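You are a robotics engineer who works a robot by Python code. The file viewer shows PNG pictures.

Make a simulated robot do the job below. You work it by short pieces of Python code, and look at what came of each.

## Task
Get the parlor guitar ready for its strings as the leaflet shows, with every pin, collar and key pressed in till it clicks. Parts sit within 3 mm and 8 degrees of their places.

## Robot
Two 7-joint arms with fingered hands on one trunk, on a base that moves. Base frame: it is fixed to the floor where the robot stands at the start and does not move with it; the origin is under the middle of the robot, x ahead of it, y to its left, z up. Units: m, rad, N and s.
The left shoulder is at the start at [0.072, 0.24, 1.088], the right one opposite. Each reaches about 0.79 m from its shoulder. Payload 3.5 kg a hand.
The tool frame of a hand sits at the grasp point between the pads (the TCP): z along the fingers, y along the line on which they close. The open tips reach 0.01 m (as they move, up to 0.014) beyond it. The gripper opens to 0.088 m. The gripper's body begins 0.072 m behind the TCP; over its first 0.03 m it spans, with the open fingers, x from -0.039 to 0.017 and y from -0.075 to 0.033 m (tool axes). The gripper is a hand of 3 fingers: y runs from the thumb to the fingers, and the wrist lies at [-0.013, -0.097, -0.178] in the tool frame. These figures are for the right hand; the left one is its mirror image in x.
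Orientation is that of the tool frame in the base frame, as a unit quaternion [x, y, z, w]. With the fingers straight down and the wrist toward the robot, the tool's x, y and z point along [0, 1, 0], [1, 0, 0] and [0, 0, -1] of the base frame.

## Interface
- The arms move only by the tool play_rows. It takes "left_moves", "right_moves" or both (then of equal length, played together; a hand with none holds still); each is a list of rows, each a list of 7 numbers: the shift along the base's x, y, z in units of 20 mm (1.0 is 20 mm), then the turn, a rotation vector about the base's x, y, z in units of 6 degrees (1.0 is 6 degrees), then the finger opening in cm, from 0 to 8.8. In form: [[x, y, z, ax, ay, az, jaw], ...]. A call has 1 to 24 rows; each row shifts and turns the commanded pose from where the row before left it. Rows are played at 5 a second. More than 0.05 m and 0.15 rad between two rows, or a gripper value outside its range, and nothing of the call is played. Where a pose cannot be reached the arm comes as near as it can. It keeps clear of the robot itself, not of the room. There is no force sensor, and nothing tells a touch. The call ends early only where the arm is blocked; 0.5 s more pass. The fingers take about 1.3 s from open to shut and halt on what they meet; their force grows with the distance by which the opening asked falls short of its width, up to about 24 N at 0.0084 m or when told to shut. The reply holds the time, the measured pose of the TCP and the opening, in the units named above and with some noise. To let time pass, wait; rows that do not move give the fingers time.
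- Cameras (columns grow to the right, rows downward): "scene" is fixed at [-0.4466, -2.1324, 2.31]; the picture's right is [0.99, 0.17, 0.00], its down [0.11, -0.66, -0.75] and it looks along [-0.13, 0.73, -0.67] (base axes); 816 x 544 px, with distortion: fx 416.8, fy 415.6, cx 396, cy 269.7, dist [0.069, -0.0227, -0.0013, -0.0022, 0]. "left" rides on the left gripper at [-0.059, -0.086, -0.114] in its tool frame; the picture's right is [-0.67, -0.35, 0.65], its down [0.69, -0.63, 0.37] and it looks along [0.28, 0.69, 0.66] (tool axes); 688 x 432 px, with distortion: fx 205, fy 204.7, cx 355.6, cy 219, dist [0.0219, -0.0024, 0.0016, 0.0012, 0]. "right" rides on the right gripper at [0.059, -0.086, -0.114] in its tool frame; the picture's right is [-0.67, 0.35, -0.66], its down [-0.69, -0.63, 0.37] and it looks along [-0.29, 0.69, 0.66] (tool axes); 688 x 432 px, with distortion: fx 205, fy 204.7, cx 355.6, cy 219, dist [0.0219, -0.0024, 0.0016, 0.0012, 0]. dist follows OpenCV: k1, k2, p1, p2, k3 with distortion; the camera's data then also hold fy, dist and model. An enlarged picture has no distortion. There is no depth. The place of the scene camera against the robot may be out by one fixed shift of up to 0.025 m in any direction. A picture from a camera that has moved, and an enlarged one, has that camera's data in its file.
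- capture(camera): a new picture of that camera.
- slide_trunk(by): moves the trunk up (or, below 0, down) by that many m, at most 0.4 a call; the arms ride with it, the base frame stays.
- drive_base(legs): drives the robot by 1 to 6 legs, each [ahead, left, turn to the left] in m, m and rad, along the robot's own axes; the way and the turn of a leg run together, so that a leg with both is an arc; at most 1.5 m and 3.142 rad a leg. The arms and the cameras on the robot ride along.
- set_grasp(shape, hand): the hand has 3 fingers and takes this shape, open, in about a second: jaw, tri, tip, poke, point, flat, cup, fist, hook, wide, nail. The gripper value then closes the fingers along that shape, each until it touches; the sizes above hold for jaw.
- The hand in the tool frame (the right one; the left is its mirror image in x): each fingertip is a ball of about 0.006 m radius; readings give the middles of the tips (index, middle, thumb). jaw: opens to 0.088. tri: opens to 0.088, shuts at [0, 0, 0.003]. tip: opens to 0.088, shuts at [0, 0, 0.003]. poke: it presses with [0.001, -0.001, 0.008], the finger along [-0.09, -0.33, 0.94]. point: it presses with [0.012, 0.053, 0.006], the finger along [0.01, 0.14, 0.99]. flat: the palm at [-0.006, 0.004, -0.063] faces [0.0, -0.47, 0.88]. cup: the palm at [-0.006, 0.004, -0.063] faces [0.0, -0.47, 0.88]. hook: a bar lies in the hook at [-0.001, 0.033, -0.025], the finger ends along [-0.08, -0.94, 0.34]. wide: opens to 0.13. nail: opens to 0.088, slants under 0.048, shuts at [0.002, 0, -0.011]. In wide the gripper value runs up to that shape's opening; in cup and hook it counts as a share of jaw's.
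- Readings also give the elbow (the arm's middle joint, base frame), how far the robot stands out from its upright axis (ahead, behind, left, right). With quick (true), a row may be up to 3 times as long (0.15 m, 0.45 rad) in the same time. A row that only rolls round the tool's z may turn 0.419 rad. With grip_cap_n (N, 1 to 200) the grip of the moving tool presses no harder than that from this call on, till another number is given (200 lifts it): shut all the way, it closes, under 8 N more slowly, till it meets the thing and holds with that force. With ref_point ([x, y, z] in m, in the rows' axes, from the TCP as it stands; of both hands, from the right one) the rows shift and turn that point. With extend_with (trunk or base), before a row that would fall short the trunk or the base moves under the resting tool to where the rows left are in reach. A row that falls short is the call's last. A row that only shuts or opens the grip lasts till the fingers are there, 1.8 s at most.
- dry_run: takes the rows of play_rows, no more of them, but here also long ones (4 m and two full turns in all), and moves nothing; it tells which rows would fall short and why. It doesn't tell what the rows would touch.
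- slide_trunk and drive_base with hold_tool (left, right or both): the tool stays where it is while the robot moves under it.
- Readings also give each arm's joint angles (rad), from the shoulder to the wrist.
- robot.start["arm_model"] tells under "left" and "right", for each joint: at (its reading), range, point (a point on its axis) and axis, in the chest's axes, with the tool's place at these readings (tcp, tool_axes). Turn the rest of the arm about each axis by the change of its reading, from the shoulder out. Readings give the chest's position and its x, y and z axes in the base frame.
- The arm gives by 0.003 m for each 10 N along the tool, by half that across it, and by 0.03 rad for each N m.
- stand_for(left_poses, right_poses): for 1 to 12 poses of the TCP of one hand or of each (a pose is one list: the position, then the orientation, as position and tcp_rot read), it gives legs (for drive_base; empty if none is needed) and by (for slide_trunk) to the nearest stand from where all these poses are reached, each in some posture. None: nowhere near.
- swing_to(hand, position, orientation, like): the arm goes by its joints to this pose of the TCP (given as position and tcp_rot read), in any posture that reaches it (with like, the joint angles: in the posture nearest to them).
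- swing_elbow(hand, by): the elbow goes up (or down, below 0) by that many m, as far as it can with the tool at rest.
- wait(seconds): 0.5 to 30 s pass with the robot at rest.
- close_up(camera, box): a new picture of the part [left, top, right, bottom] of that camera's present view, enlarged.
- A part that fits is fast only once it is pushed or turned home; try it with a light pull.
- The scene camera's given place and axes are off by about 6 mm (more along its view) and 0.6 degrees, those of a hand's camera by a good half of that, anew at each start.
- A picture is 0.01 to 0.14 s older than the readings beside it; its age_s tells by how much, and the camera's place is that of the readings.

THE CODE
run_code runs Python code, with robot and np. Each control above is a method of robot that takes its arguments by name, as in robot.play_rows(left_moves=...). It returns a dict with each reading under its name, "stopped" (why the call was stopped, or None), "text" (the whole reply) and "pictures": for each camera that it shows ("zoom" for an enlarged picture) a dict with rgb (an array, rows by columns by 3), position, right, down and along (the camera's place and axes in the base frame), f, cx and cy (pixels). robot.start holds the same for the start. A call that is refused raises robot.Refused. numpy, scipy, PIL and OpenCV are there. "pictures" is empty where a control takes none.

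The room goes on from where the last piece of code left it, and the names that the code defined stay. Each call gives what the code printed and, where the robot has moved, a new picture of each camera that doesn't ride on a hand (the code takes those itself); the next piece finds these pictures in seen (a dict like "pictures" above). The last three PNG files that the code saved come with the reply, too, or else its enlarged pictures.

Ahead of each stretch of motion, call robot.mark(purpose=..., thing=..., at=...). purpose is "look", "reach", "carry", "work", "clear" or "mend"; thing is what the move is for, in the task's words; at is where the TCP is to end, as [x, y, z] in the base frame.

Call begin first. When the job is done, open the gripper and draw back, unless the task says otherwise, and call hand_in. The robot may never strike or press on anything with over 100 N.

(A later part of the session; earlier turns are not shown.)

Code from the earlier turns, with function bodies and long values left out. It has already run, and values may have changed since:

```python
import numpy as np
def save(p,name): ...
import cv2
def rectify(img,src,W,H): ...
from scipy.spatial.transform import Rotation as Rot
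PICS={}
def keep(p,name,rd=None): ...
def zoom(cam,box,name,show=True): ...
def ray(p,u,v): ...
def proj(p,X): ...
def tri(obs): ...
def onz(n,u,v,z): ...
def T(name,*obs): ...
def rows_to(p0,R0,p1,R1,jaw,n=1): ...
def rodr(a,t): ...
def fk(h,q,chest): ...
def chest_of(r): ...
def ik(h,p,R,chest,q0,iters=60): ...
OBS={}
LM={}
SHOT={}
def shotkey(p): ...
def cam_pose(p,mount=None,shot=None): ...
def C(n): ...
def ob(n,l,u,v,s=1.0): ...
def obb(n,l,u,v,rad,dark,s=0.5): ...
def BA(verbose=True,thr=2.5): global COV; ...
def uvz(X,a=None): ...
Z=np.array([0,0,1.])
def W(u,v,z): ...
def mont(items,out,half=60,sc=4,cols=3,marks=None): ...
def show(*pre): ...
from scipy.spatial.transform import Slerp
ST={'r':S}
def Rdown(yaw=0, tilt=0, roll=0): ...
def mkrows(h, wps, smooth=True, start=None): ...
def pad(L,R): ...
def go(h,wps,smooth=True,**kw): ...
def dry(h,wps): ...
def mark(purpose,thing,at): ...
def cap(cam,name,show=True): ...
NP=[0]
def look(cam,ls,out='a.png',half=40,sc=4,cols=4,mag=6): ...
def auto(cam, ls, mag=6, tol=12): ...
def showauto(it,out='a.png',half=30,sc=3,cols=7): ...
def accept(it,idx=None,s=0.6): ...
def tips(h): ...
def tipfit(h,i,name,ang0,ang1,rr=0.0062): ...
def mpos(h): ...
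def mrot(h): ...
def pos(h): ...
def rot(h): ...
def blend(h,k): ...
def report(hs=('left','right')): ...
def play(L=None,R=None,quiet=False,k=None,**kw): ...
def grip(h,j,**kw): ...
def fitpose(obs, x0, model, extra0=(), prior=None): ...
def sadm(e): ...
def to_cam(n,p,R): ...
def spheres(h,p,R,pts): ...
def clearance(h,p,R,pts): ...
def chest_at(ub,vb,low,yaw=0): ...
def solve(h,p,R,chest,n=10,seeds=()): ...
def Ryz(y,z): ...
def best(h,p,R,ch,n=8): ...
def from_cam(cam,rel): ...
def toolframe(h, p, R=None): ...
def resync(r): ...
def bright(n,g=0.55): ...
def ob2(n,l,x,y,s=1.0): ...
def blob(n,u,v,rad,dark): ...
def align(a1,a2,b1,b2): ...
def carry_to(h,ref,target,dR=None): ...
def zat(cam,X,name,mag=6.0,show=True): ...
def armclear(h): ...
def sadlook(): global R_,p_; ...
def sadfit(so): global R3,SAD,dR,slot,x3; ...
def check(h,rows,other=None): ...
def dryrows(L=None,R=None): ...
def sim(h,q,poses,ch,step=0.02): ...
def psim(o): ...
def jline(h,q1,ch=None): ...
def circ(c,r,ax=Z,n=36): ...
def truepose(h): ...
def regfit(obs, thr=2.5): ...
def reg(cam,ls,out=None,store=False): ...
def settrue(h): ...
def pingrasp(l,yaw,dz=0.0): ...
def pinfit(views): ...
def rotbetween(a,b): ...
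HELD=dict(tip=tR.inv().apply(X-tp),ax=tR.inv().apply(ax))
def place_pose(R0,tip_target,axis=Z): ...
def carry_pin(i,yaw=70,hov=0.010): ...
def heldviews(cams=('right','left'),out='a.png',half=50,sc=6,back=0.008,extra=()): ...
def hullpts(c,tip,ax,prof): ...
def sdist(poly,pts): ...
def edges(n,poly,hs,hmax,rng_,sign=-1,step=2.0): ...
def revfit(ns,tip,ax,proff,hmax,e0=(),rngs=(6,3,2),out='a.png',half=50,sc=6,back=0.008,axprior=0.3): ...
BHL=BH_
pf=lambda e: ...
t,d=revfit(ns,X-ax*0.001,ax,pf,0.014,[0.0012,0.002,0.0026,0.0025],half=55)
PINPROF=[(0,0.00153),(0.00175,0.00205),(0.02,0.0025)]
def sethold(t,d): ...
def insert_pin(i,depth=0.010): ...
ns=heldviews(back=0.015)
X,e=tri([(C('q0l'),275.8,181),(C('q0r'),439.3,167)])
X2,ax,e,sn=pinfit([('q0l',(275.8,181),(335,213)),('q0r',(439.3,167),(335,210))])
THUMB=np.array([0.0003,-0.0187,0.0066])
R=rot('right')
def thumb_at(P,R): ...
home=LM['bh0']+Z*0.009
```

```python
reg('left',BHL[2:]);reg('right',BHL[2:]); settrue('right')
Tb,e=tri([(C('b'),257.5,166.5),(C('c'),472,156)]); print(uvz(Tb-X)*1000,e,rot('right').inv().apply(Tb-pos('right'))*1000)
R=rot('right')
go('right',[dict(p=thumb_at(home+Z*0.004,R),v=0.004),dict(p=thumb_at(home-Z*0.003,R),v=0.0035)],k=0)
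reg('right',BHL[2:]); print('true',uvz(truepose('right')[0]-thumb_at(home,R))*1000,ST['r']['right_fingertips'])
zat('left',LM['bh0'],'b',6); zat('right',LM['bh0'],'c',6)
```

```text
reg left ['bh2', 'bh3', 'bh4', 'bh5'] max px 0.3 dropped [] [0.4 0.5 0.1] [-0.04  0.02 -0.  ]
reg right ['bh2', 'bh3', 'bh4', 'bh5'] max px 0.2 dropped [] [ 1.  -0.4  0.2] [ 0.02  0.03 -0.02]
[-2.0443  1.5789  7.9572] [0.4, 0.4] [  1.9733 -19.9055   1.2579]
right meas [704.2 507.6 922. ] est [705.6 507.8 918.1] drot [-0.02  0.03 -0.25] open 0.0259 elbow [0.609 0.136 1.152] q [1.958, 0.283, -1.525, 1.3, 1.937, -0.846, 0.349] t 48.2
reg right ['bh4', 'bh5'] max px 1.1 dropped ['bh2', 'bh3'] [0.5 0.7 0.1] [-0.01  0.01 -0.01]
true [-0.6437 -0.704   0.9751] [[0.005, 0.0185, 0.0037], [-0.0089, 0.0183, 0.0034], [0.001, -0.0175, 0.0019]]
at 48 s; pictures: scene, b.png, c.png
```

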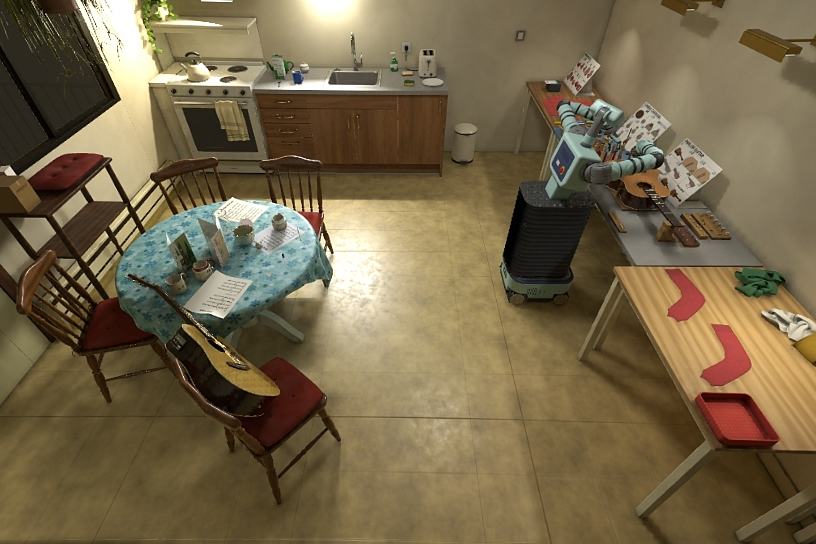

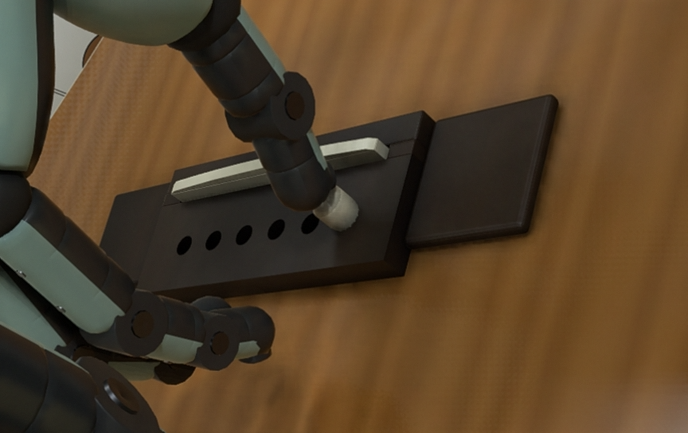

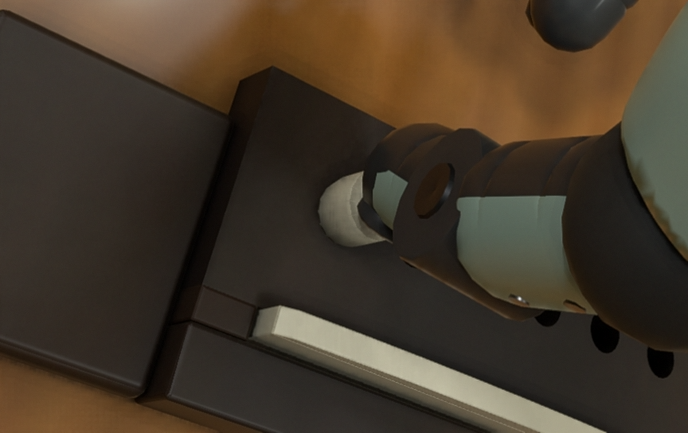

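```python
THUMB=np.array([0.0012,-0.0193,0.0073])
R=rot('right'); g=LM['bh0']+Z*0.022-R.apply([-0.001,0.0,0])
mark('work','pin',g)
go('right',[dict(d=Z*0.010,n=2),dict(p=g,v=0.012)],k=0)
reg('left',BHL[2:]);reg('right',BHL[2:]+['bh1']); 
zat('left',LM['bh0'],'b',6); zat('right',LM['bh0'],'c',6)
def pintop(i,nl,nr,h=0.009):
    X=LM[f'bh{i}']+Z*h; o=[]
    for n in(nl,nr):
        c=C(n);uv=proj(c,X)[0];b=blob(n,*uv,0.0019*c['f']/np.linalg.norm(X-c['position']),True); o.append((n,b))
    mont([(n,*(b if b else proj(C(n),X)[0]),[b] if b else []) for n,b in o],'a.png',half=50,sc=5,cols=2)
    if all(b for n,b in o):
        Y,e=tri([(C(n),*b) for n,b in o]); print('pin',i,'top rel hole',(uvz(Y-LM[f'bh{i}'])*1000).round(2),e); return Y
pintop(0,'b','c')
```

```text
right meas [699.4 488.6 926. ] est [699.6 490.1 927.5] drot [ 0.18 -0.13 -0.13] open 0.0253 elbow [0.614 0.118 1.161] q [1.969, 0.36, -1.534, 1.414, 1.902, -0.829, 0.398] t 49.6
reg left ['bh3'] max px 0.3 dropped ['bh2', 'bh4', 'bh5'] [ 0.2 -3.6 -0.2] [0.11 0.01 0.  ]
reg right ['bh1'] max px 0.0 dropped ['bh2', 'bh5'] [-0.2  0.  -0. ] [-0.   -0.01  0.  ]
pin 0 top rel hole [3.17 0.3  7.74] [1.1, 1.1]
at 50 s; pictures: scene, b.png, c.png, a.png
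```

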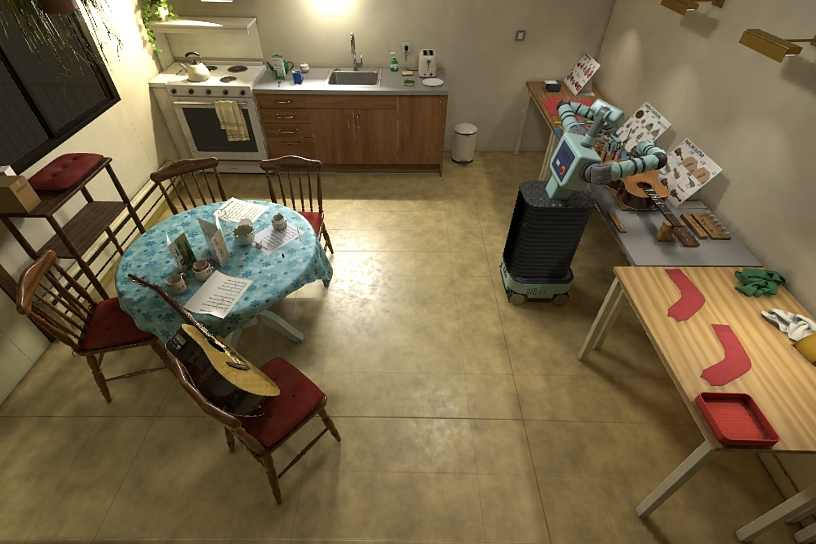

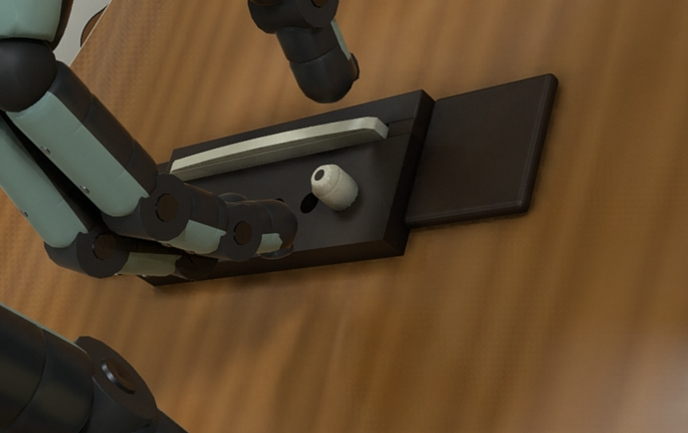

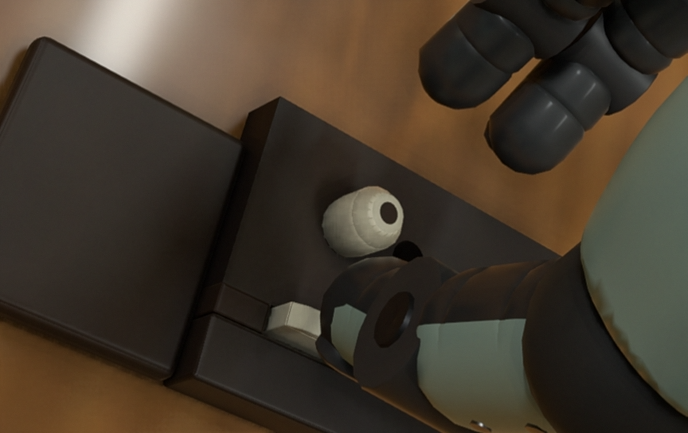

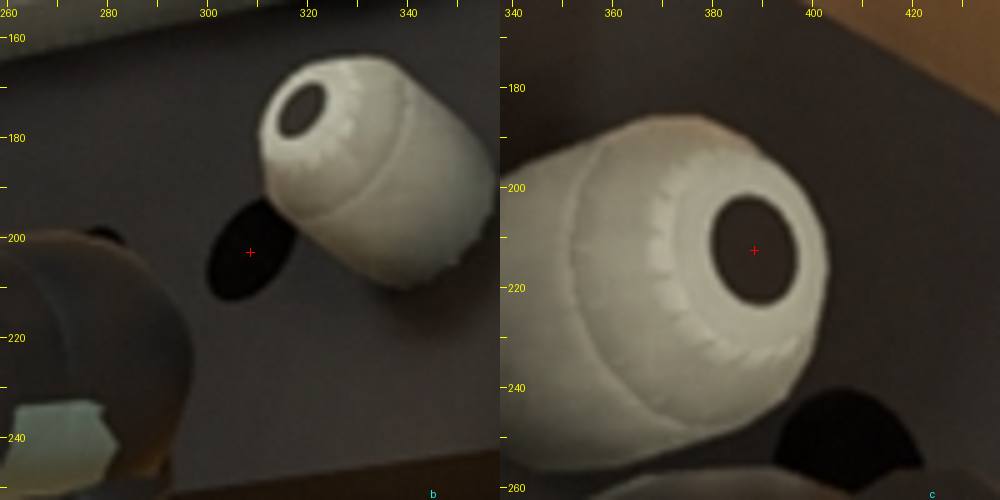

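```python
LM['sa_nn']=W(0.69314,0.47245,0.90954);LM['sa_nt']=W(0.69323,0.4755,0.9094);LM['sa_fn']=W(0.76421,0.47138,0.90996);LM['sa_ft']=W(0.76474,0.47464,0.90967)
KIND={'dot':(0.003,False),'pin':(0.00155,True),'col':(0.0037,True),'bh':(0.00285,True),'bp':(0.00155,True),'hol':(0.003,True)}
NORMAL={}
def disc(n,X,r,dark,normal=Z,search=16):
    # find a flat disc of known size; None if it is not wholly seen
    c=C(n);uv=proj(c,X)[0];poly=proj(c,circ(X,r,normal,48))-uv;rad=np.abs(poly).max();R_=int(rad*1.6+3);x0,y0=int(round(uv[0])),int(round(uv[1]));S_=R_+search
    g=np.sqrt(np.asarray(PICS[n]['rgb']).astype(np.float32).mean(2));g=-g if dark else g
    if x0-S_<0 or y0-S_<0 or x0+S_>=g.shape[1] or y0+S_>=g.shape[0]: return None
    def msk(s,off=(0,0),k=8):
        m=np.zeros(((2*R_+1)*k,)*2,np.uint8);cv2.fillPoly(m,[np.round(((poly*s+off+R_+0.5)*k-0.5)*16).astype(np.int32)],255,shift=4);return cv2.resize(m.astype(np.float32)/255,(2*R_+1,)*2,interpolation=cv2.INTER_AREA)
    t=cv2.GaussianBlur(msk(1.0),(0,0),0.7);w=(msk(1.45)>0.3).astype(np.float32)
    sc=cv2.matchTemplate(g[y0-S_:y0+S_+1,x0-S_:x0+S_+1],t,cv2.TM_CCOEFF_NORMED,mask=w);sc=np.nan_to_num(sc,nan=0,posinf=0,neginf=0)
    iy,ix=np.unravel_index(sc.argmax(),sc.shape)
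    if not(0<iy<2*search and 0<ix<2*search): return None
    f=lambda a,b,c_:0.5*(a-c_)/(a-2*b+c_)
    return x0-search+ix+f(*sc[iy,ix-1:ix+2]),y0-search+iy+f(*sc[iy-1:iy+2,ix]),float(sc[iy,ix])
def auto(cam,ls,mag=6,minsc=0.88,pics=()):
    last=list(pics);it=[];base=cap(cam,'tmp',False);h,w=base['rgb'].shape[:2]
    for l in ls:
        X=LM[l];n=None;uv=proj(C('tmp'),X)[0];cc=cam_pose(base);z=(X-cc[0])@cc[1][:,2]
        if not(8<uv[0]<w-8 and 8<uv[1]<h-8) or z<0.4*np.linalg.norm(X-cc[0]): continue
        for m in last:
            uv=proj(C(m),X)[0]
            if 65<uv[0]<w-65 and 65<uv[1]<h-65: n=m;break
        if n is None:
            NP[0]+=1;n=f'{cam[0]}{NP[0]}';zat(cam,X,n,mag,False);last.append(n)
        r_,dark=KIND[[k for k in KIND if l.startswith(k)][0]]
        b=disc(n,X,r_,dark,NORMAL.get(l,Z))
        if b is None or b[2]<minsc: continue
        it.append((n,l,b[:2],proj(C(n),X)[0]))
    return it
for n in('b','c'): SHOT.pop(shotkey(PICS[n]),None)
for n in('l75','r76','r98','l99'):
    print(n,[(np.round(disc(n,LM[l],0.00285,True),2).tolist()) for l in BHL[:3]], [OBS.get((n,l)) for l in BHL[:1]])
for n in('b','c'): print(n,[disc(n,LM[l],0.00285,True) for l in BHL[1:3]],disc(n,LM['bh0']+Z*0.009,0.00155,True))
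mont([(n,*proj(C(n),LM['sa_nt'])[0],proj(C(n),[LM['sa_nn'],LM['sa_nt'],LM['bs_nn'],LM['bs_nt']])) for n in('b','c')],'a.png',half=40,sc=7,cols=2)
```

```text
l75 [[340.76, 213.86, 0.98], [304.74, 220.11, 0.97], [270.56, 226.04, 0.96]] [(np.float64(340.81290149892936), np.float64(213.9382762312634), 0.6)]
r76 [[337.72, 211.99, 0.98], [388.53, 191.97, 0.98], [436.45, 172.93, 0.98]] [(np.float64(337.5717136150235), np.float64(211.93000782472615), 0.6)]
r98 [[237.62, 247.44, 0.98], [295.2, 273.94, 0.98], [348.53, 298.7, 0.97]] [None]
l99 [[400.7, 248.01, 0.97], [364.71, 254.36, 0.96], [330.3, 260.77, 0.96]] [None]
b [(np.float64(308.3113690018654), np.float64(203.38992422819138), 0.8773440718650818), None] (np.float64(318.9785585254431), np.float64(174.76541477441788), 0.9375651478767395)
c [(np.float64(407.9820832964033), np.float64(254.63544979691505), 0.5463004112243652), None] (np.float64(388.4051426053047), np.float64(212.53062218427658), 0.9558939933776855)
at 50 s; pictures: a.png
```

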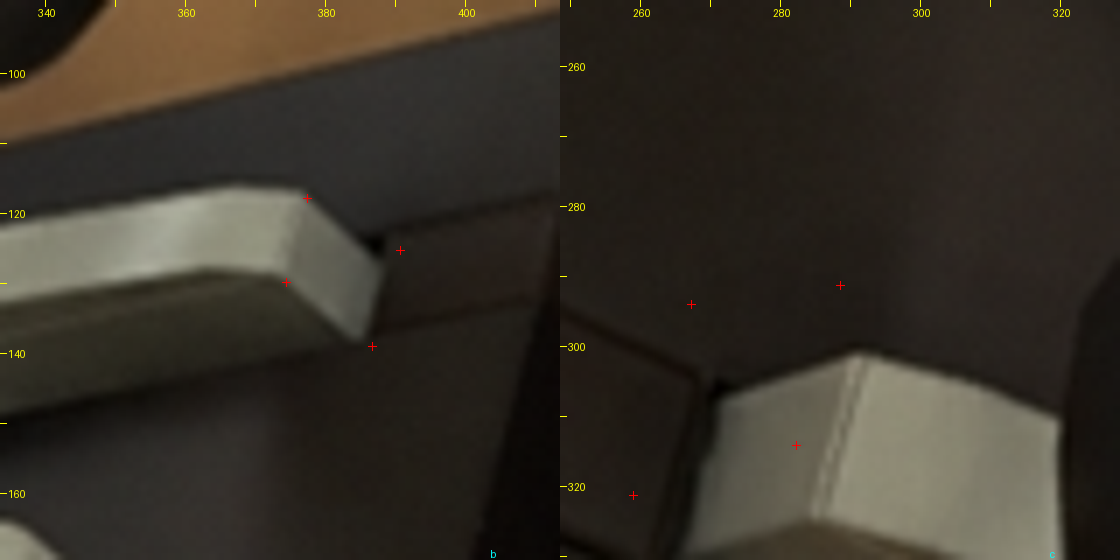

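```python
regfit([('b','sa_nn',(377,116.8)),('b','sa_nt',(373.7,128.7)),('b','bh1',(308.5,202.6))]); regfit([('c','sa_nt',(291,300.7)),('c','sa_nn',(285,324.3)),('c','bs_nt',(269.7,304))])
Y,e=tri([(C('b'),318.98,174.77),(C('c'),388.4,212.53)]); print('top',uvz(Y-LM['bh0'])*1000,e)
settrue('right')
R=Rdown(32); g=LM['bh0']+Z*0.0072-R.apply([-0.0005,0.0005,0])
Rr=mkrows('right',[dict(p=g+Z*0.014,R=R,jaw=1.7),dict(p=g,v=0.006)]); check('right',Rr)
if dryrows(R=Rr):
    mark('work','pin',g); play(R=Rr,k=0)
    zat('left',LM['bh0'],'b',6); zat('right',LM['bh0'],'c',6)
```

```text
reg left ['sa_nn', 'sa_nt', 'bh1'] max px 0.6 dropped [] [0.1 0.2 0. ] [-0.02  0.01 -0.01]
reg right ['sa_nt', 'sa_nn', 'bs_nt'] max px 0.4 dropped [] [-0.3 -1.1  0.2] [ 0.03 -0.01  0.01]
top [ 0.1004 -0.2582  9.7227] [0.0, 0.0]
right 10 rows; least clearance (0.032, 'thumb/bridge', 9) ik err 0.0 end elbow [0.58 0.18 1.22] q [ 2.26  0.21 -1.84  1.48  1.6  -0.91  1.66]
every row is in reach
right meas [700.6 488.9 913. ] est [699.9 490.  912.7] drot [-0.35  0.09 -0.03] open 0.0172 elbow [0.577 0.176 1.225] q [2.271, 0.223, -1.845, 1.499, 1.611, -0.909, 1.662] t 52.0
at 52 s; pictures: scene, b.png, c.png
```

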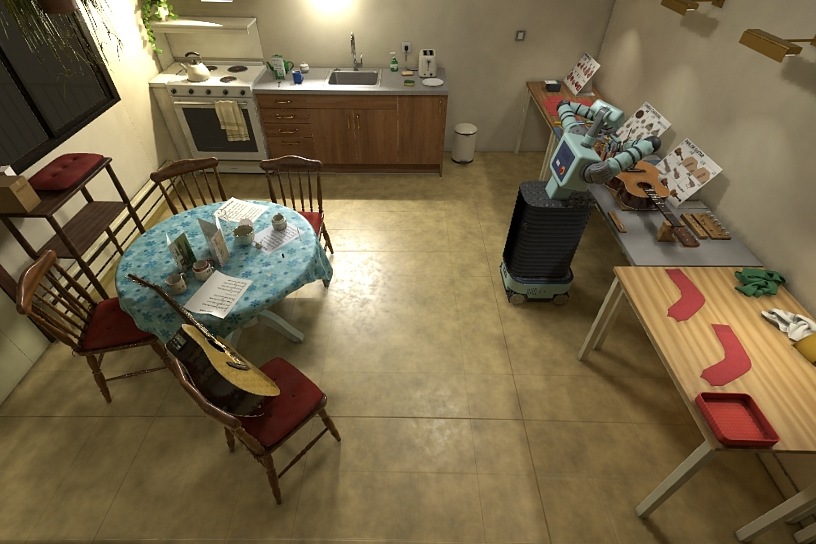

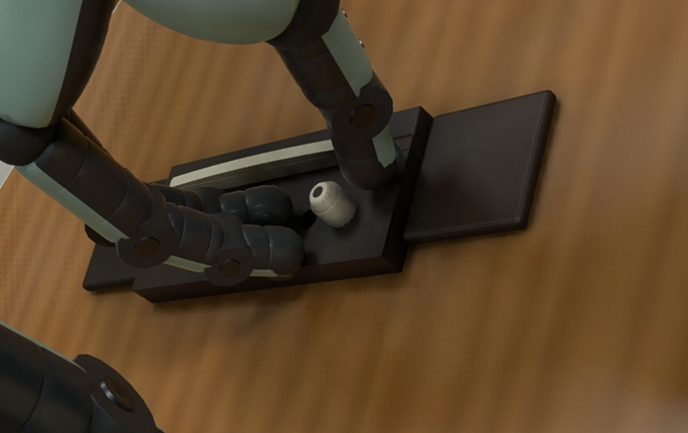

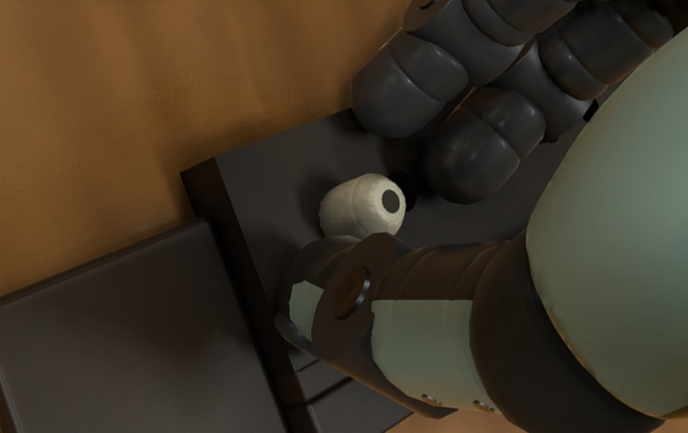

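```python
def pin_vs_saddle(tag):
    n='lp'+tag; zat('left',LM['bh0'],n,6,False); return n
play(R=[[0]*6+[0.0]]*3,k=0,grip_cap_n=4); print(ST['r']['right_fingertips']); n1=pin_vs_saddle('1')
go('right',[dict(d=Z*0.004,n=3)],k=0); print(ST['r']['right_fingertips']); n2=pin_vs_saddle('2')
mont([(n,*proj(C(n),LM['bh0']+Z*0.005)[0]) for n in(n1,n2)],'a.png',half=70,sc=5,cols=2); zat('right',LM['bh0'],'c',6)
```

```text
right meas [700.5 489.3 913.1] est [699.9 490.  912.7] drot [-0.29  0.19 -0.03] open 0.0026 elbow [0.579 0.174 1.223] q [2.271, 0.223, -1.843, 1.497, 1.613, -0.909, 1.66] t 53.2
[[0.0064, 0.0042, 0.0044], [-0.009, 0.0051, 0.0022], [-0.0003, -0.0097, 0.0024]]
right meas [700.  490.8 917.4] est [699.9 490.  916.7] drot [-0.35  0.09 -0.03] open 0.0017 elbow [0.579 0.173 1.228] q [2.276, 0.229, -1.84, 1.501, 1.621, -0.915, 1.655] t 54.4
[[0.0044, 0.0033, 0.0027], [-0.009, 0.0051, 0.0022], [0.0005, -0.0083, 0.0018]]
at 54 s; pictures: scene, a.png, c.png
```

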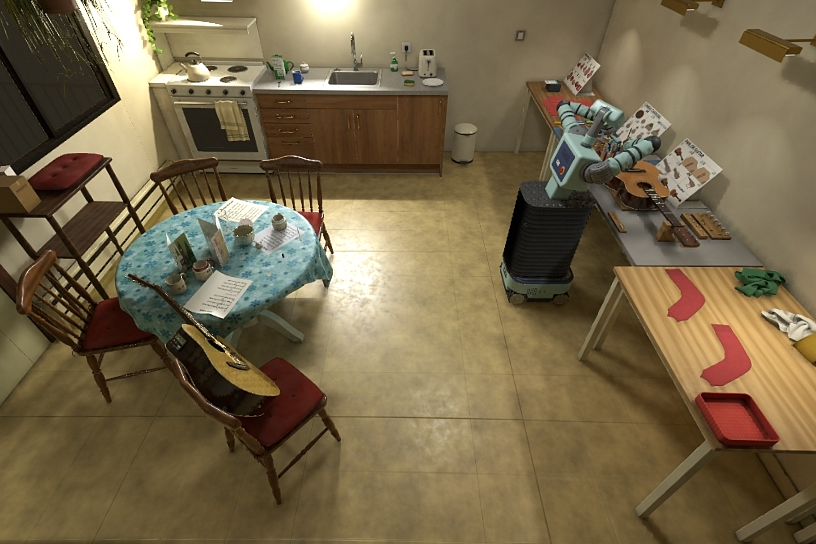

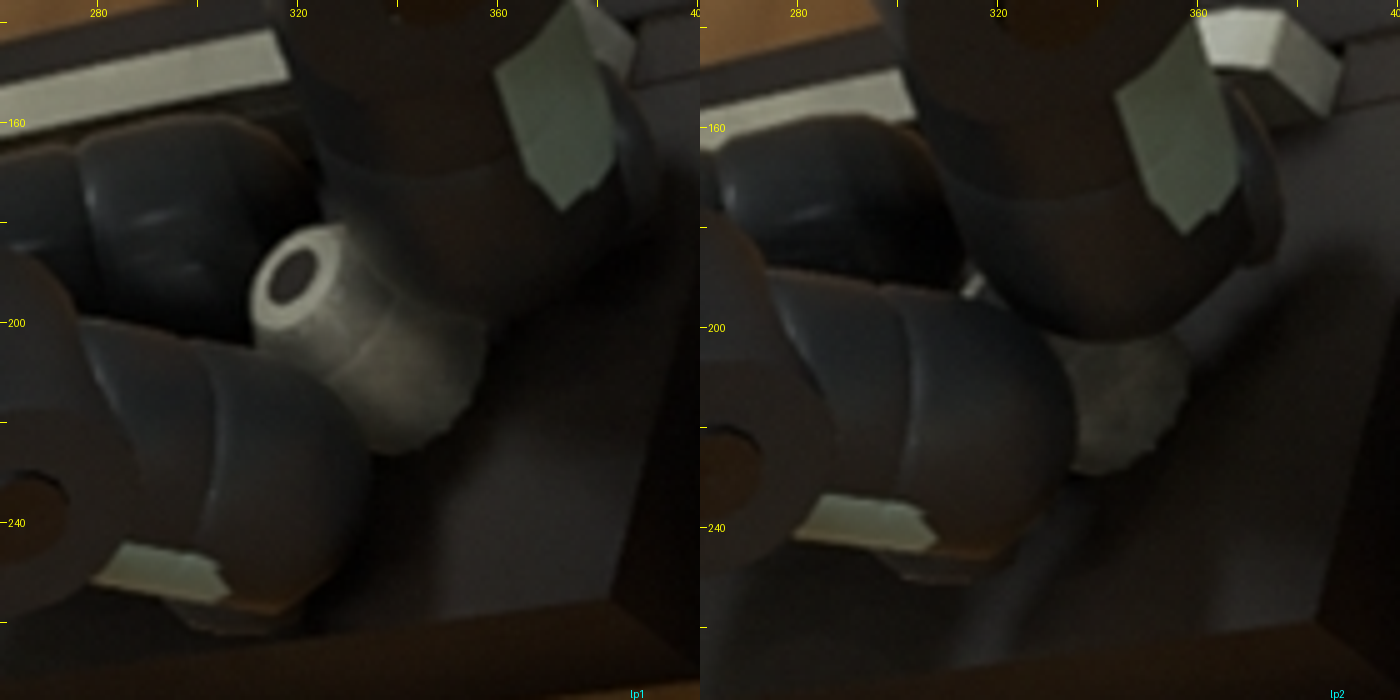

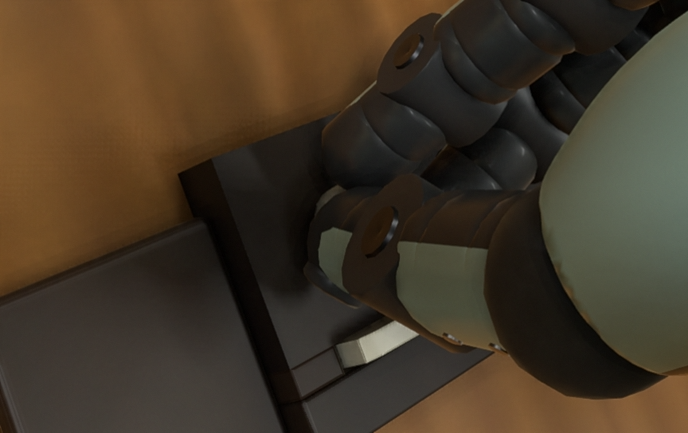

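```python
PINOFF=np.array([0.0,0.0008,0])
def pingrasp(j,yaw):
    R=Rdown(yaw); return LM[f'pin{j}']-R.apply(PINOFF)-Z*0.0028,R
TRAYL=lambda j:[f'pin{i}' for i in range(j,6)]+['col2','col3','col4','col5']
def approach_pin(j,yaw):
    g,R=pingrasp(j,yaw); a=pos('right'); sl=Slerp([0,1],Rot.concatenate([rot('right'),R]))
    Rr=mkrows('right',[dict(p=np.r_[a[:2],0.94],jaw=1.8,v=0.014),dict(p=np.r_[a[:2]*0.8+g[:2]*0.2,0.965],R=sl(0.25)),dict(p=np.r_[a[:2]*0.12+g[:2]*0.88,0.945],R=sl(0.9)),dict(p=g+Z*0.05,R=R),dict(p=g+Z*0.014,v=0.018)])
    check('right',Rr)
    if dryrows(R=Rr):
        mark('reach','pin',g); play(R=Rr); reg('right',TRAYL(j)); settrue('right'); print('off',(uvz(pos('right')-g)*1000).round(1)); return True
def down_pin(j,yaw):
    g,R=pingrasp(j,yaw)
    go('right',[dict(p=g+Z*0.008,R=R,n=1),dict(p=g,n=2)],k=0); reg('right',TRAYL(j)); tp,tR=truepose('right'); off=tR.inv().apply(LM[f'pin{j}']-tp); print('pin top in tool frame',(off*1000).round(1)); return off
def lift_pin(j,jaw=0.25):
    play(R=[[0]*6+[jaw]]*2,k=0,grip_cap_n=12); print(ST['r']['right_fingertips']); zat('right',LM[f'pin{j}'],'a',6)
    mark('carry','pin',pos('right')+Z*0.035)
    go('right',[dict(d=Z*0.020,v=0.007),dict(d=Z*0.015,v=0.015)],k=0); print(ST['r']['right_fingertips'])
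    zat('right',pos('right')-Z*0.01,'b',6); zat('scene',pos('right'),'e',7,False); mont([('e',*proj(C('e'),pos('right')-Z*0.012)[0])],'c.png',half=40,sc=9)
if approach_pin(1,22):
    off=down_pin(1,22)
    zat('right',LM['pin1'],'a',6)
```

```text
right 20 rows; least clearance (0.042, 'thumb/bridge', 0) ik err 0.0002 end elbow [ 0.59 -0.07  1.11] q [ 1.66  0.91 -1.76  1.09  1.95 -0.61  0.29]
every row is in reach
right meas [928.8  73.9 830.1] est [927.5  76.  828.7] drot [-0.09  0.07  0.18] open 0.018 elbow [ 0.588 -0.069  1.116] q [1.676, 0.915, -1.773, 1.1, 1.957, -0.609, 0.293] t 58.8
reg right ['pin1', 'pin2', 'pin3', 'pin4'] max px 1.0 dropped [] [-0.7  0.5  1.6] [ 0.06 -0.05 -0.07]
off [ 1.9 -2.  13.7]
right meas [926.8  75.6 816.2] est [927.5  76.  814.7] drot [-0.11  0.23 -0.33] open 0.0178 elbow [ 0.591 -0.066  1.112] q [1.658, 0.899, -1.785, 1.096, 1.923, -0.579, 0.319] t 60.1
reg right ['pin1', 'pin3', 'pin4'] max px 1.1 dropped [] [-1.5 -1.4 -0.3] [ 0.05 -0.04 -0.09]
pin top in tool frame [-2.   1.3 -1.6]
at 60 s; pictures: scene, a.png
```

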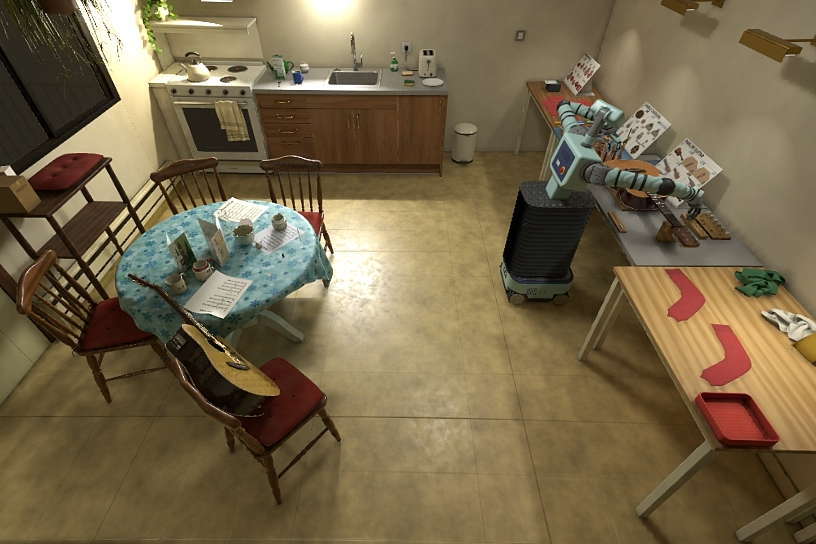

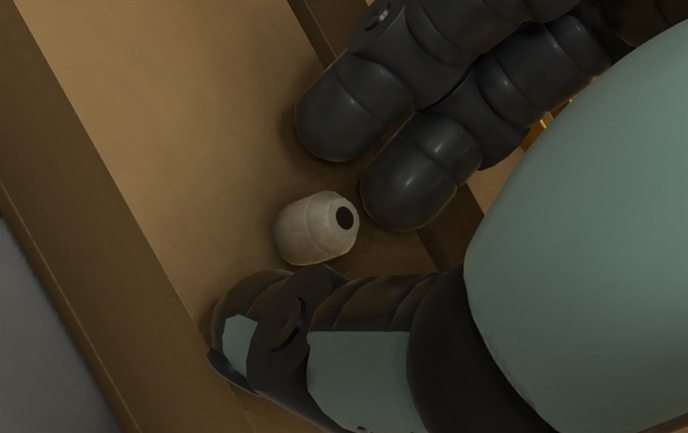

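```python
go('right',[dict(d=rot('right').apply([-0.002,0.0005,0.0005]),n=1)],k=0)
reg('right',TRAYL(1)); tp,tR=truepose('right'); print('pin top in tool frame',(tR.inv().apply(LM['pin1']-tp)*1000).round(1))
lift_pin(1)
```

```text
right meas [927.5  74.2 815.9] est [928.7  74.3 814.2] drot [-0.11  0.23 -0.33] open 0.0187 elbow [ 0.592 -0.064  1.108] q [1.653, 0.897, -1.777, 1.086, 1.936, -0.585, 0.305] t 60.5
reg right ['pin1', 'pin3', 'pin4'] max px 0.9 dropped [] [-1.3  0.2  0. ] [ 0.02 -0.05 -0.06]
pin top in tool frame [ 0.9  2.  -2.6]
right meas [927.6  73.9 815.5] est [928.7  74.3 814.2] drot [-0.04  0.32 -0.23] open 0.0073 elbow [ 0.592 -0.064  1.108] q [1.653, 0.895, -1.777, 1.084, 1.936, -0.586, 0.304] t 61.4
[[0.0052, 0.0088, 0.0022], [-0.0093, 0.0072, 0.0022], [0.0001, -0.0066, 0.0019]]
right meas [927.8  75.7 849.5] est [928.7  74.3 849.2] drot [-0.11  0.23 -0.33] open 0.0034 elbow [ 0.586 -0.071  1.123] q [1.71, 0.939, -1.763, 1.133, 1.948, -0.651, 0.342] t 63.1
[[0.0052, 0.0088, 0.0022], [-0.0089, 0.0048, 0.0027], [-0.0006, -0.0078, 0.0017]]
at 63 s; pictures: scene, a.png, b.png, c.png
```

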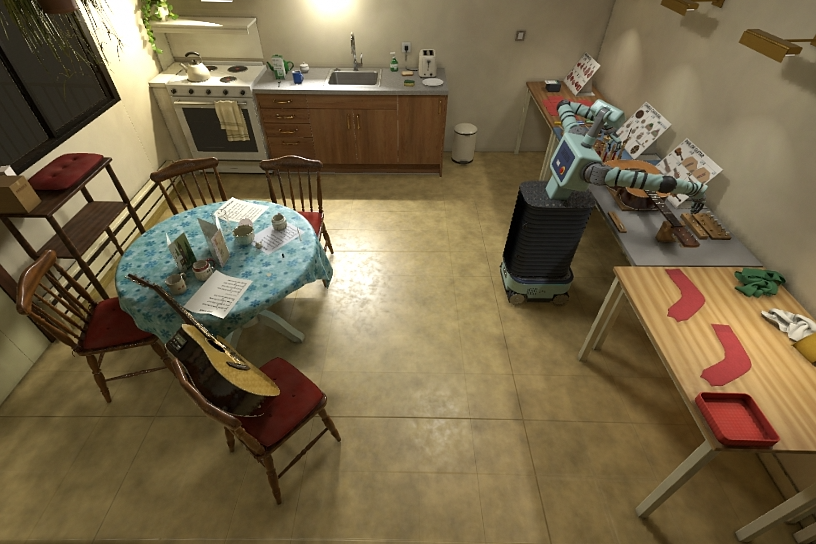

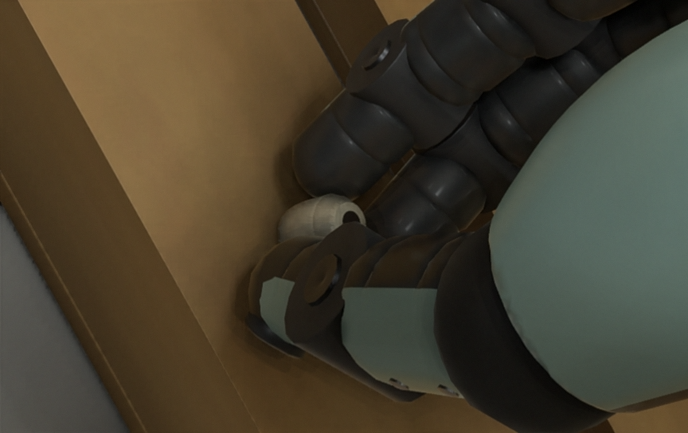

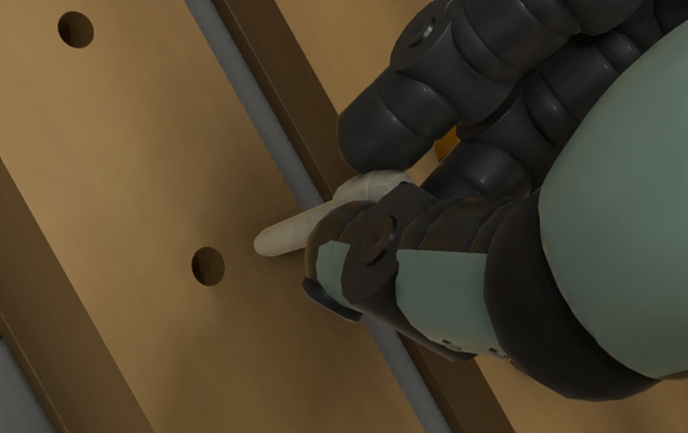

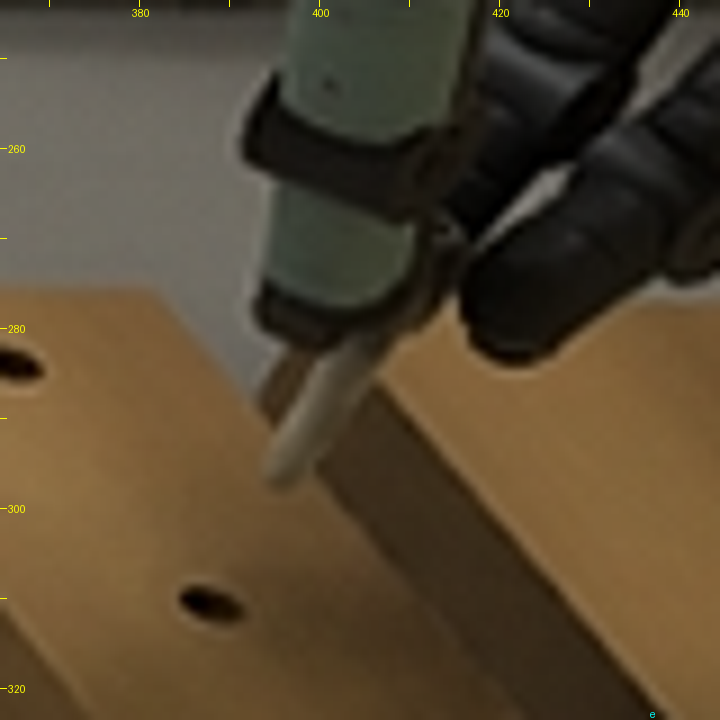

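```python
def coarse(n,tip,ax,prof,hmax,rng_=20,hback=0.012):
    c=C(n);poly,hs=hullpts(c,tip,ax,prof);g=cv2.GaussianBlur(np.sqrt(np.asarray(PICS[n]['rgb']).astype(np.float32).mean(2)),(0,0),1.3)
    gx=cv2.Sobel(g,cv2.CV_32F,1,0)/8;gy=cv2.Sobel(g,cv2.CV_32F,0,1)/8;P=[];N=[];Wt=[];cen=poly.mean(0)
    for a,b,ha,hb in zip(poly,np.roll(poly,-1,0),hs,np.roll(hs,-1)):
        L=np.linalg.norm(b-a)
        if L<1e-3: continue
        nn=np.array([b[1]-a[1],a[0]-b[0]])/L
        if nn@(cen-a)>0:nn=-nn
        m=max(1,int(L/2))
        for t in (np.arange(m)+0.5)/m:
            if ha+(hb-ha)*t<=hmax:P.append(a+(b-a)*t);N.append(nn);Wt.append(L/m)
    P=np.array(P);N=np.array(N);Wt=np.array(Wt);t2=proj(c,tip)[0];best=(-9,)
    dx,dy=np.meshgrid(np.arange(-rng_,rng_+1),np.arange(-rng_,rng_+1));D=np.stack([dx.ravel(),dy.ravel()],1)
    for an in np.radians(np.arange(-16,17,4)):
        Rm=np.array([[np.cos(an),-np.sin(an)],[np.sin(an),np.cos(an)]]);Q=(P-t2)@Rm.T+t2;Nn=N@Rm.T
        ij=np.round(Q[None]+D[:,None]).astype(int);ij[...,0]=ij[...,0].clip(0,g.shape[1]-1);ij[...,1]=ij[...,1].clip(0,g.shape[0]-1)
        s=(np.clip(-(gx[ij[...,1],ij[...,0]]*Nn[:,0]+gy[ij[...,1],ij[...,0]]*Nn[:,1]),-0.1,0.35)*Wt).sum(1);k=s.argmax()
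        if s[k]>best[0]:best=(s[k],t2+D[k],t2+D[k]+Rm@(proj(c,tip+ax*hback)[0]-t2))
    return (n,tuple(best[1]),tuple(best[2]))
def carry_pin(i,yaw=70,hov=0.009):
    p,R=place_pose(Rdown(yaw),LM[f'bh{i}']+Z*hov); a=pos('right'); Ra=rot('right'); sl=Slerp([0,1],Rot.concatenate([Ra,R]))
    Rr=mkrows('right',[dict(p=np.r_[a[:2],0.915]+W(-0.012,0.012,0),R=sl(0.12),v=0.036),dict(p=np.r_[(a[:2]*0.72+p[:2]*0.28),0.975],R=sl(0.4)),dict(p=p+W(0.012,-0.03,0.028),R=R),dict(p=p+Z*0.008,v=0.02),dict(p=p,n=3)])
    check('right',Rr)
    if dryrows(R=Rr):
        mark('carry','pin',p-Z*0.02); play(R=Rr); return True
def measure_pin(i):
    global ns,t,d
    ns=heldviews(); ls=BHL[i:]+[f'bp{k}' for k in range(i) if f'bp{k}' in LM]
    for cam,n in zip(('right','left'),ns):
        it=auto(cam,ls,pics=[n]); 
        if it: regfit([(a,l,b) for a,l,b,uv in it])
        else: print('NO REG',cam)
    settrue('right'); t0=pos('right')+rot('right').apply(HELD['tip']); a0=rot('right').apply(HELD['ax'])
    X,ax,e,sn=pinfit([coarse(n,t0,a0,PINPROF,0.013) for n in ns]); print('coarse',e)
    t,d=revfit(ns,X,ax,lambda e:PINPROF,0.013,rngs=(3,2),half=55); print('tip rel hole',(uvz(t-LM[f'bh{i}'])*1000).round(2),'axis',uvz(d).round(3)); sethold(t,d); print(HELD)
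LM['bp0']=Y
HELD=dict(tip=np.array([0.001,0.001,0.0265]),ax=np.array([0,0,-1.]))
if carry_pin(1): measure_pin(1); save(PICS[ns[1]],'c.png')
```

```text
right 20 rows; least clearance (0.06, 'thumb/bridge', 19) ik err 0.0001 end elbow [0.61 0.13 1.18] q [ 2.06  0.35 -1.62  1.36  1.98 -0.78  0.44]
every row is in reach
right meas [711.8 489.  942.2] est [712.6 488.5 940.9] drot [-0.3   0.2  -0.48] open 0.0019 elbow [0.607 0.124 1.186] q [2.072, 0.351, -1.618, 1.374, 1.979, -0.791, 0.461] t 67.5
['r128', 'l129']
reg right ['bh1', 'bh2', 'bp0'] max px 1.0 dropped [] [ 0.6  1.2 -0. ] [-0.01  0.02 -0.03]
reg left ['bh3', 'bh4', 'bh5', 'bp0'] max px 0.4 dropped [] [-0.2  0.  -0.1] [-0.02 -0.01 -0.02]
coarse [0.1, 0.1]
edge fit: n [80, 69] median res 0.14 extra []
tip rel hole [0.72 2.96 9.02] axis [ 0.009 -0.02   1.   ]
{'tip': array([0.0017, 0.0046, 0.0277]), 'ax': array([-0.0144, -0.0219, -0.9997])}
at 67 s; pictures: scene, a.png, c.png
```

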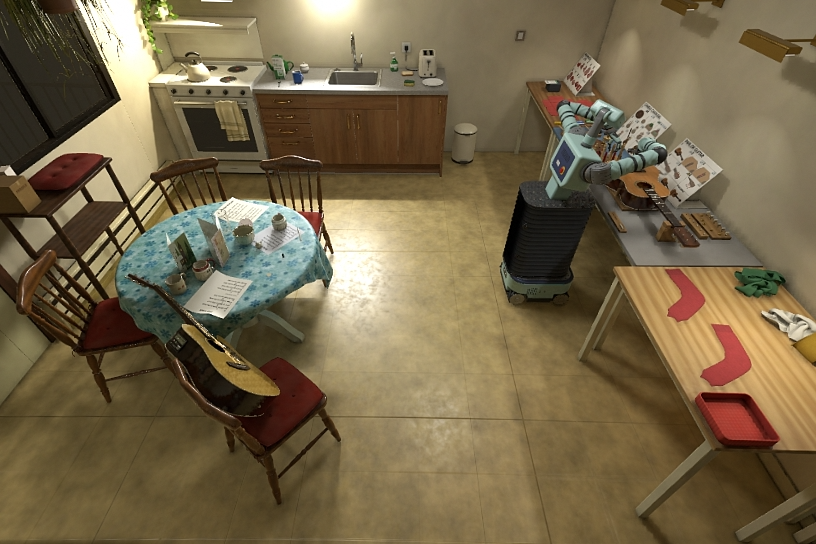

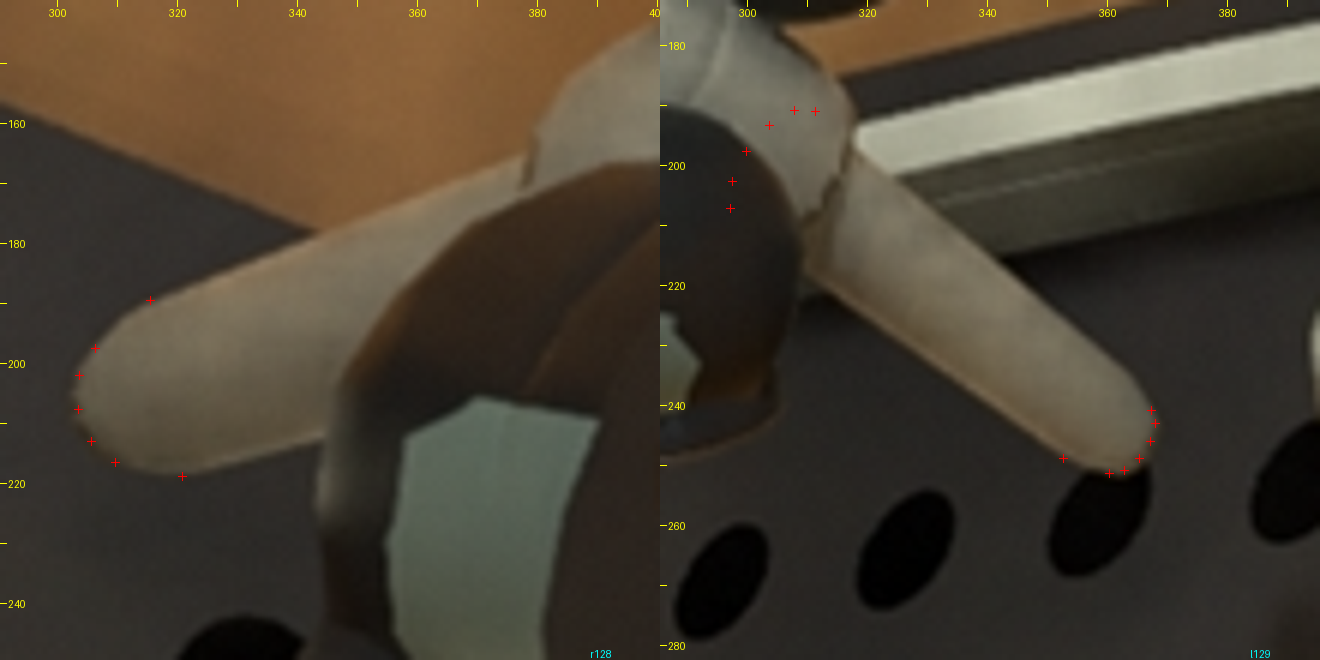

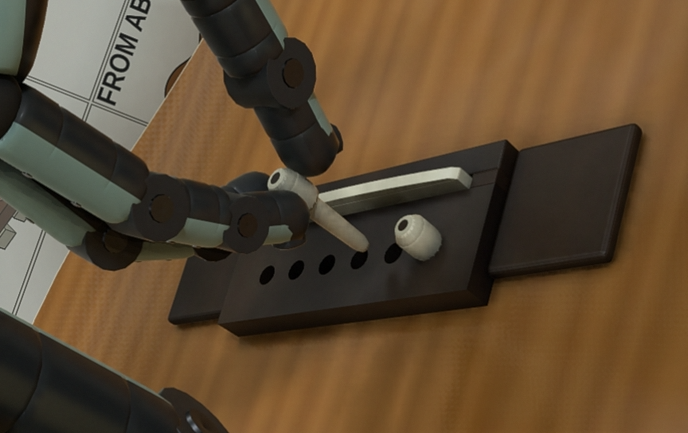

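```python
def insert_pin(i,depth=0.013):
    p,R=place_pose(rot('right'),LM[f'bh{i}']+Z*0.003)
    mark('carry','pin',p-Z*(0.003+depth))
    go('right',[dict(p=p,R=R,n=2),dict(p=p-Z*(0.003+depth),v=0.0055)],k=0)
    zat('left',LM[f'bh{i}'],'b',6); zat('right',LM[f'bh{i}'],'c',6)
insert_pin(1)
```

```text
right meas [711.3 486.7 919.5] est [711.8 485.6 920.2] drot [ 0.13  0.21 -0.  ] open 0.0015 elbow [0.609 0.129 1.179] q [2.049, 0.337, -1.649, 1.384, 1.925, -0.766, 0.483] t 69.2
at 69 s; pictures: scene, b.png, c.png
```

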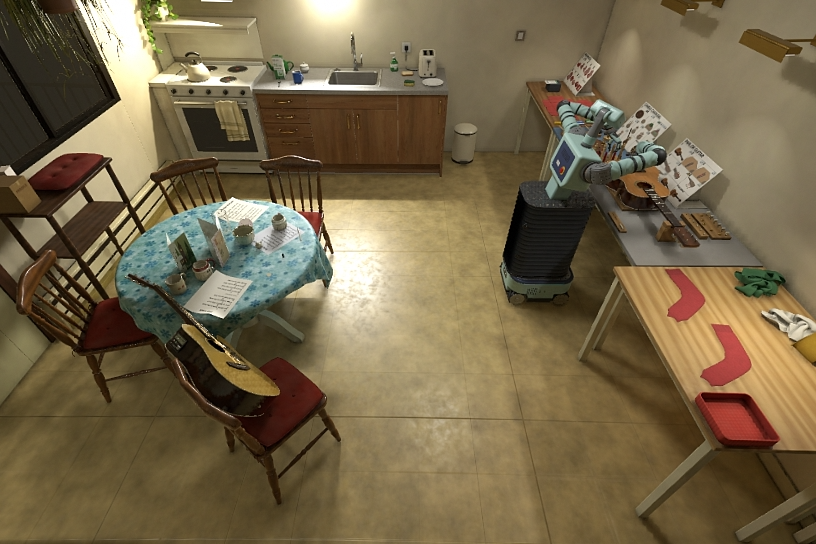

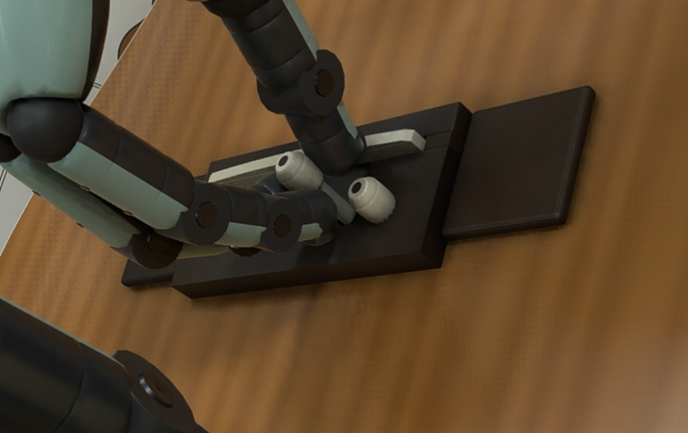

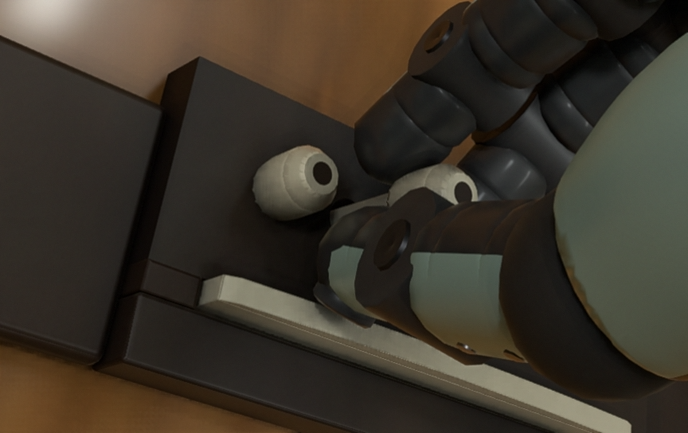

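```python
THUMB=np.array([0.0012,-0.0163,0.0073])
def top_now(i,h=0.0198):
    o=[]
    for cam in('left','right'):
        NP[0]+=1;n=f'{cam[0]}{NP[0]}';zat(cam,LM[f'bh{i}']+Z*h,n,6,False)
        it=auto(cam,BHL[i+1:]+[f'bp{k}' for k in range(i)],pics=[n])
        if it: regfit([(a,l,b) for a,l,b,uv in it])
        b=disc(n,LM[f'bh{i}']+Z*h,0.00155,True,search=24); print(cam,b); o.append((n,b))
    mont([(n,*proj(C(n),LM[f'bh{i}']+Z*h)[0],[b[:2]] if b else []) for n,b in o],'a.png',half=70,sc=4,cols=2)
    if all(b and b[2]>0.75 for n,b in o):
        Y,e=tri([(C(n),*b[:2]) for n,b in o]); print('top rel hole',(uvz(Y-LM[f'bh{i}'])*1000).round(2),e); return Y
def release_hop(i,top):
    R=Rdown(72); q=thumb_at(top+Z*0.003,R); a=pos('right')
    mark('work','pin',thumb_at(LM[f'bh{i}']+Z*0.0097,R))
    go('right',[dict(d=Z*0.001,jaw=1.8,n=2),dict(p=np.r_[a[:2],q[2]],R=R,n=2),dict(p=q,n=2)],k=0)
def press_pin(i,over=0.0037):
    R=rot('right'); home=LM[f'bh{i}']+Z*0.0097
    go('right',[dict(p=thumb_at(home+Z*0.003,R),n=2),dict(p=thumb_at(home-Z*over,R),n=2)],k=0)
    zat('left',LM[f'bh{i}'],'b',6); zat('right',LM[f'bh{i}'],'c',6)
top=top_now(1)
```

```text
reg left ['bp0'] max px 0.1 dropped [] [-0.3  0.1  0. ] [-0.   -0.02 -0.  ]
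left (np.float64(336.8537406921387), np.float64(202.79318107664585), 0.9078204035758972)
reg right ['bp0'] max px 0.0 dropped [] [-0.3 -0.  -0. ] [ 0.   -0.01  0.  ]
right (np.float64(365.5685137808323), np.float64(227.4220834672451), 0.6679118275642395)
at 69 s; pictures: a.png
```

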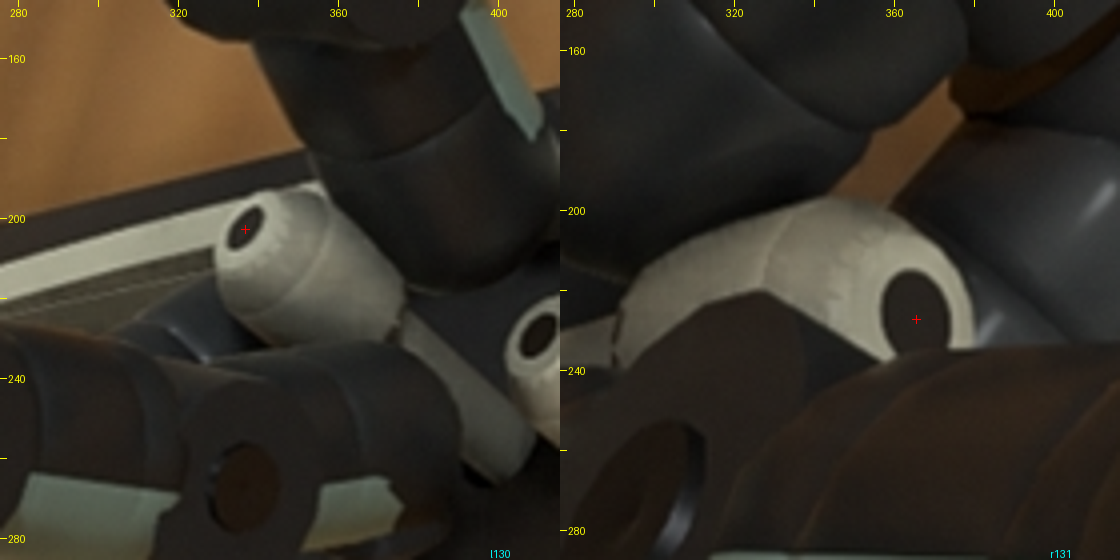

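```python
Y,e=tri([(C('l130'),336.85,202.8),(C('r131'),365.5,227)]); print((uvz(Y-LM['bh1'])*1000).round(2),e)
```

```text
[ 0.66 -1.71 22.81] [0.0, 0.0]
at 69 s; pictures: none, as the robot has not moved
```

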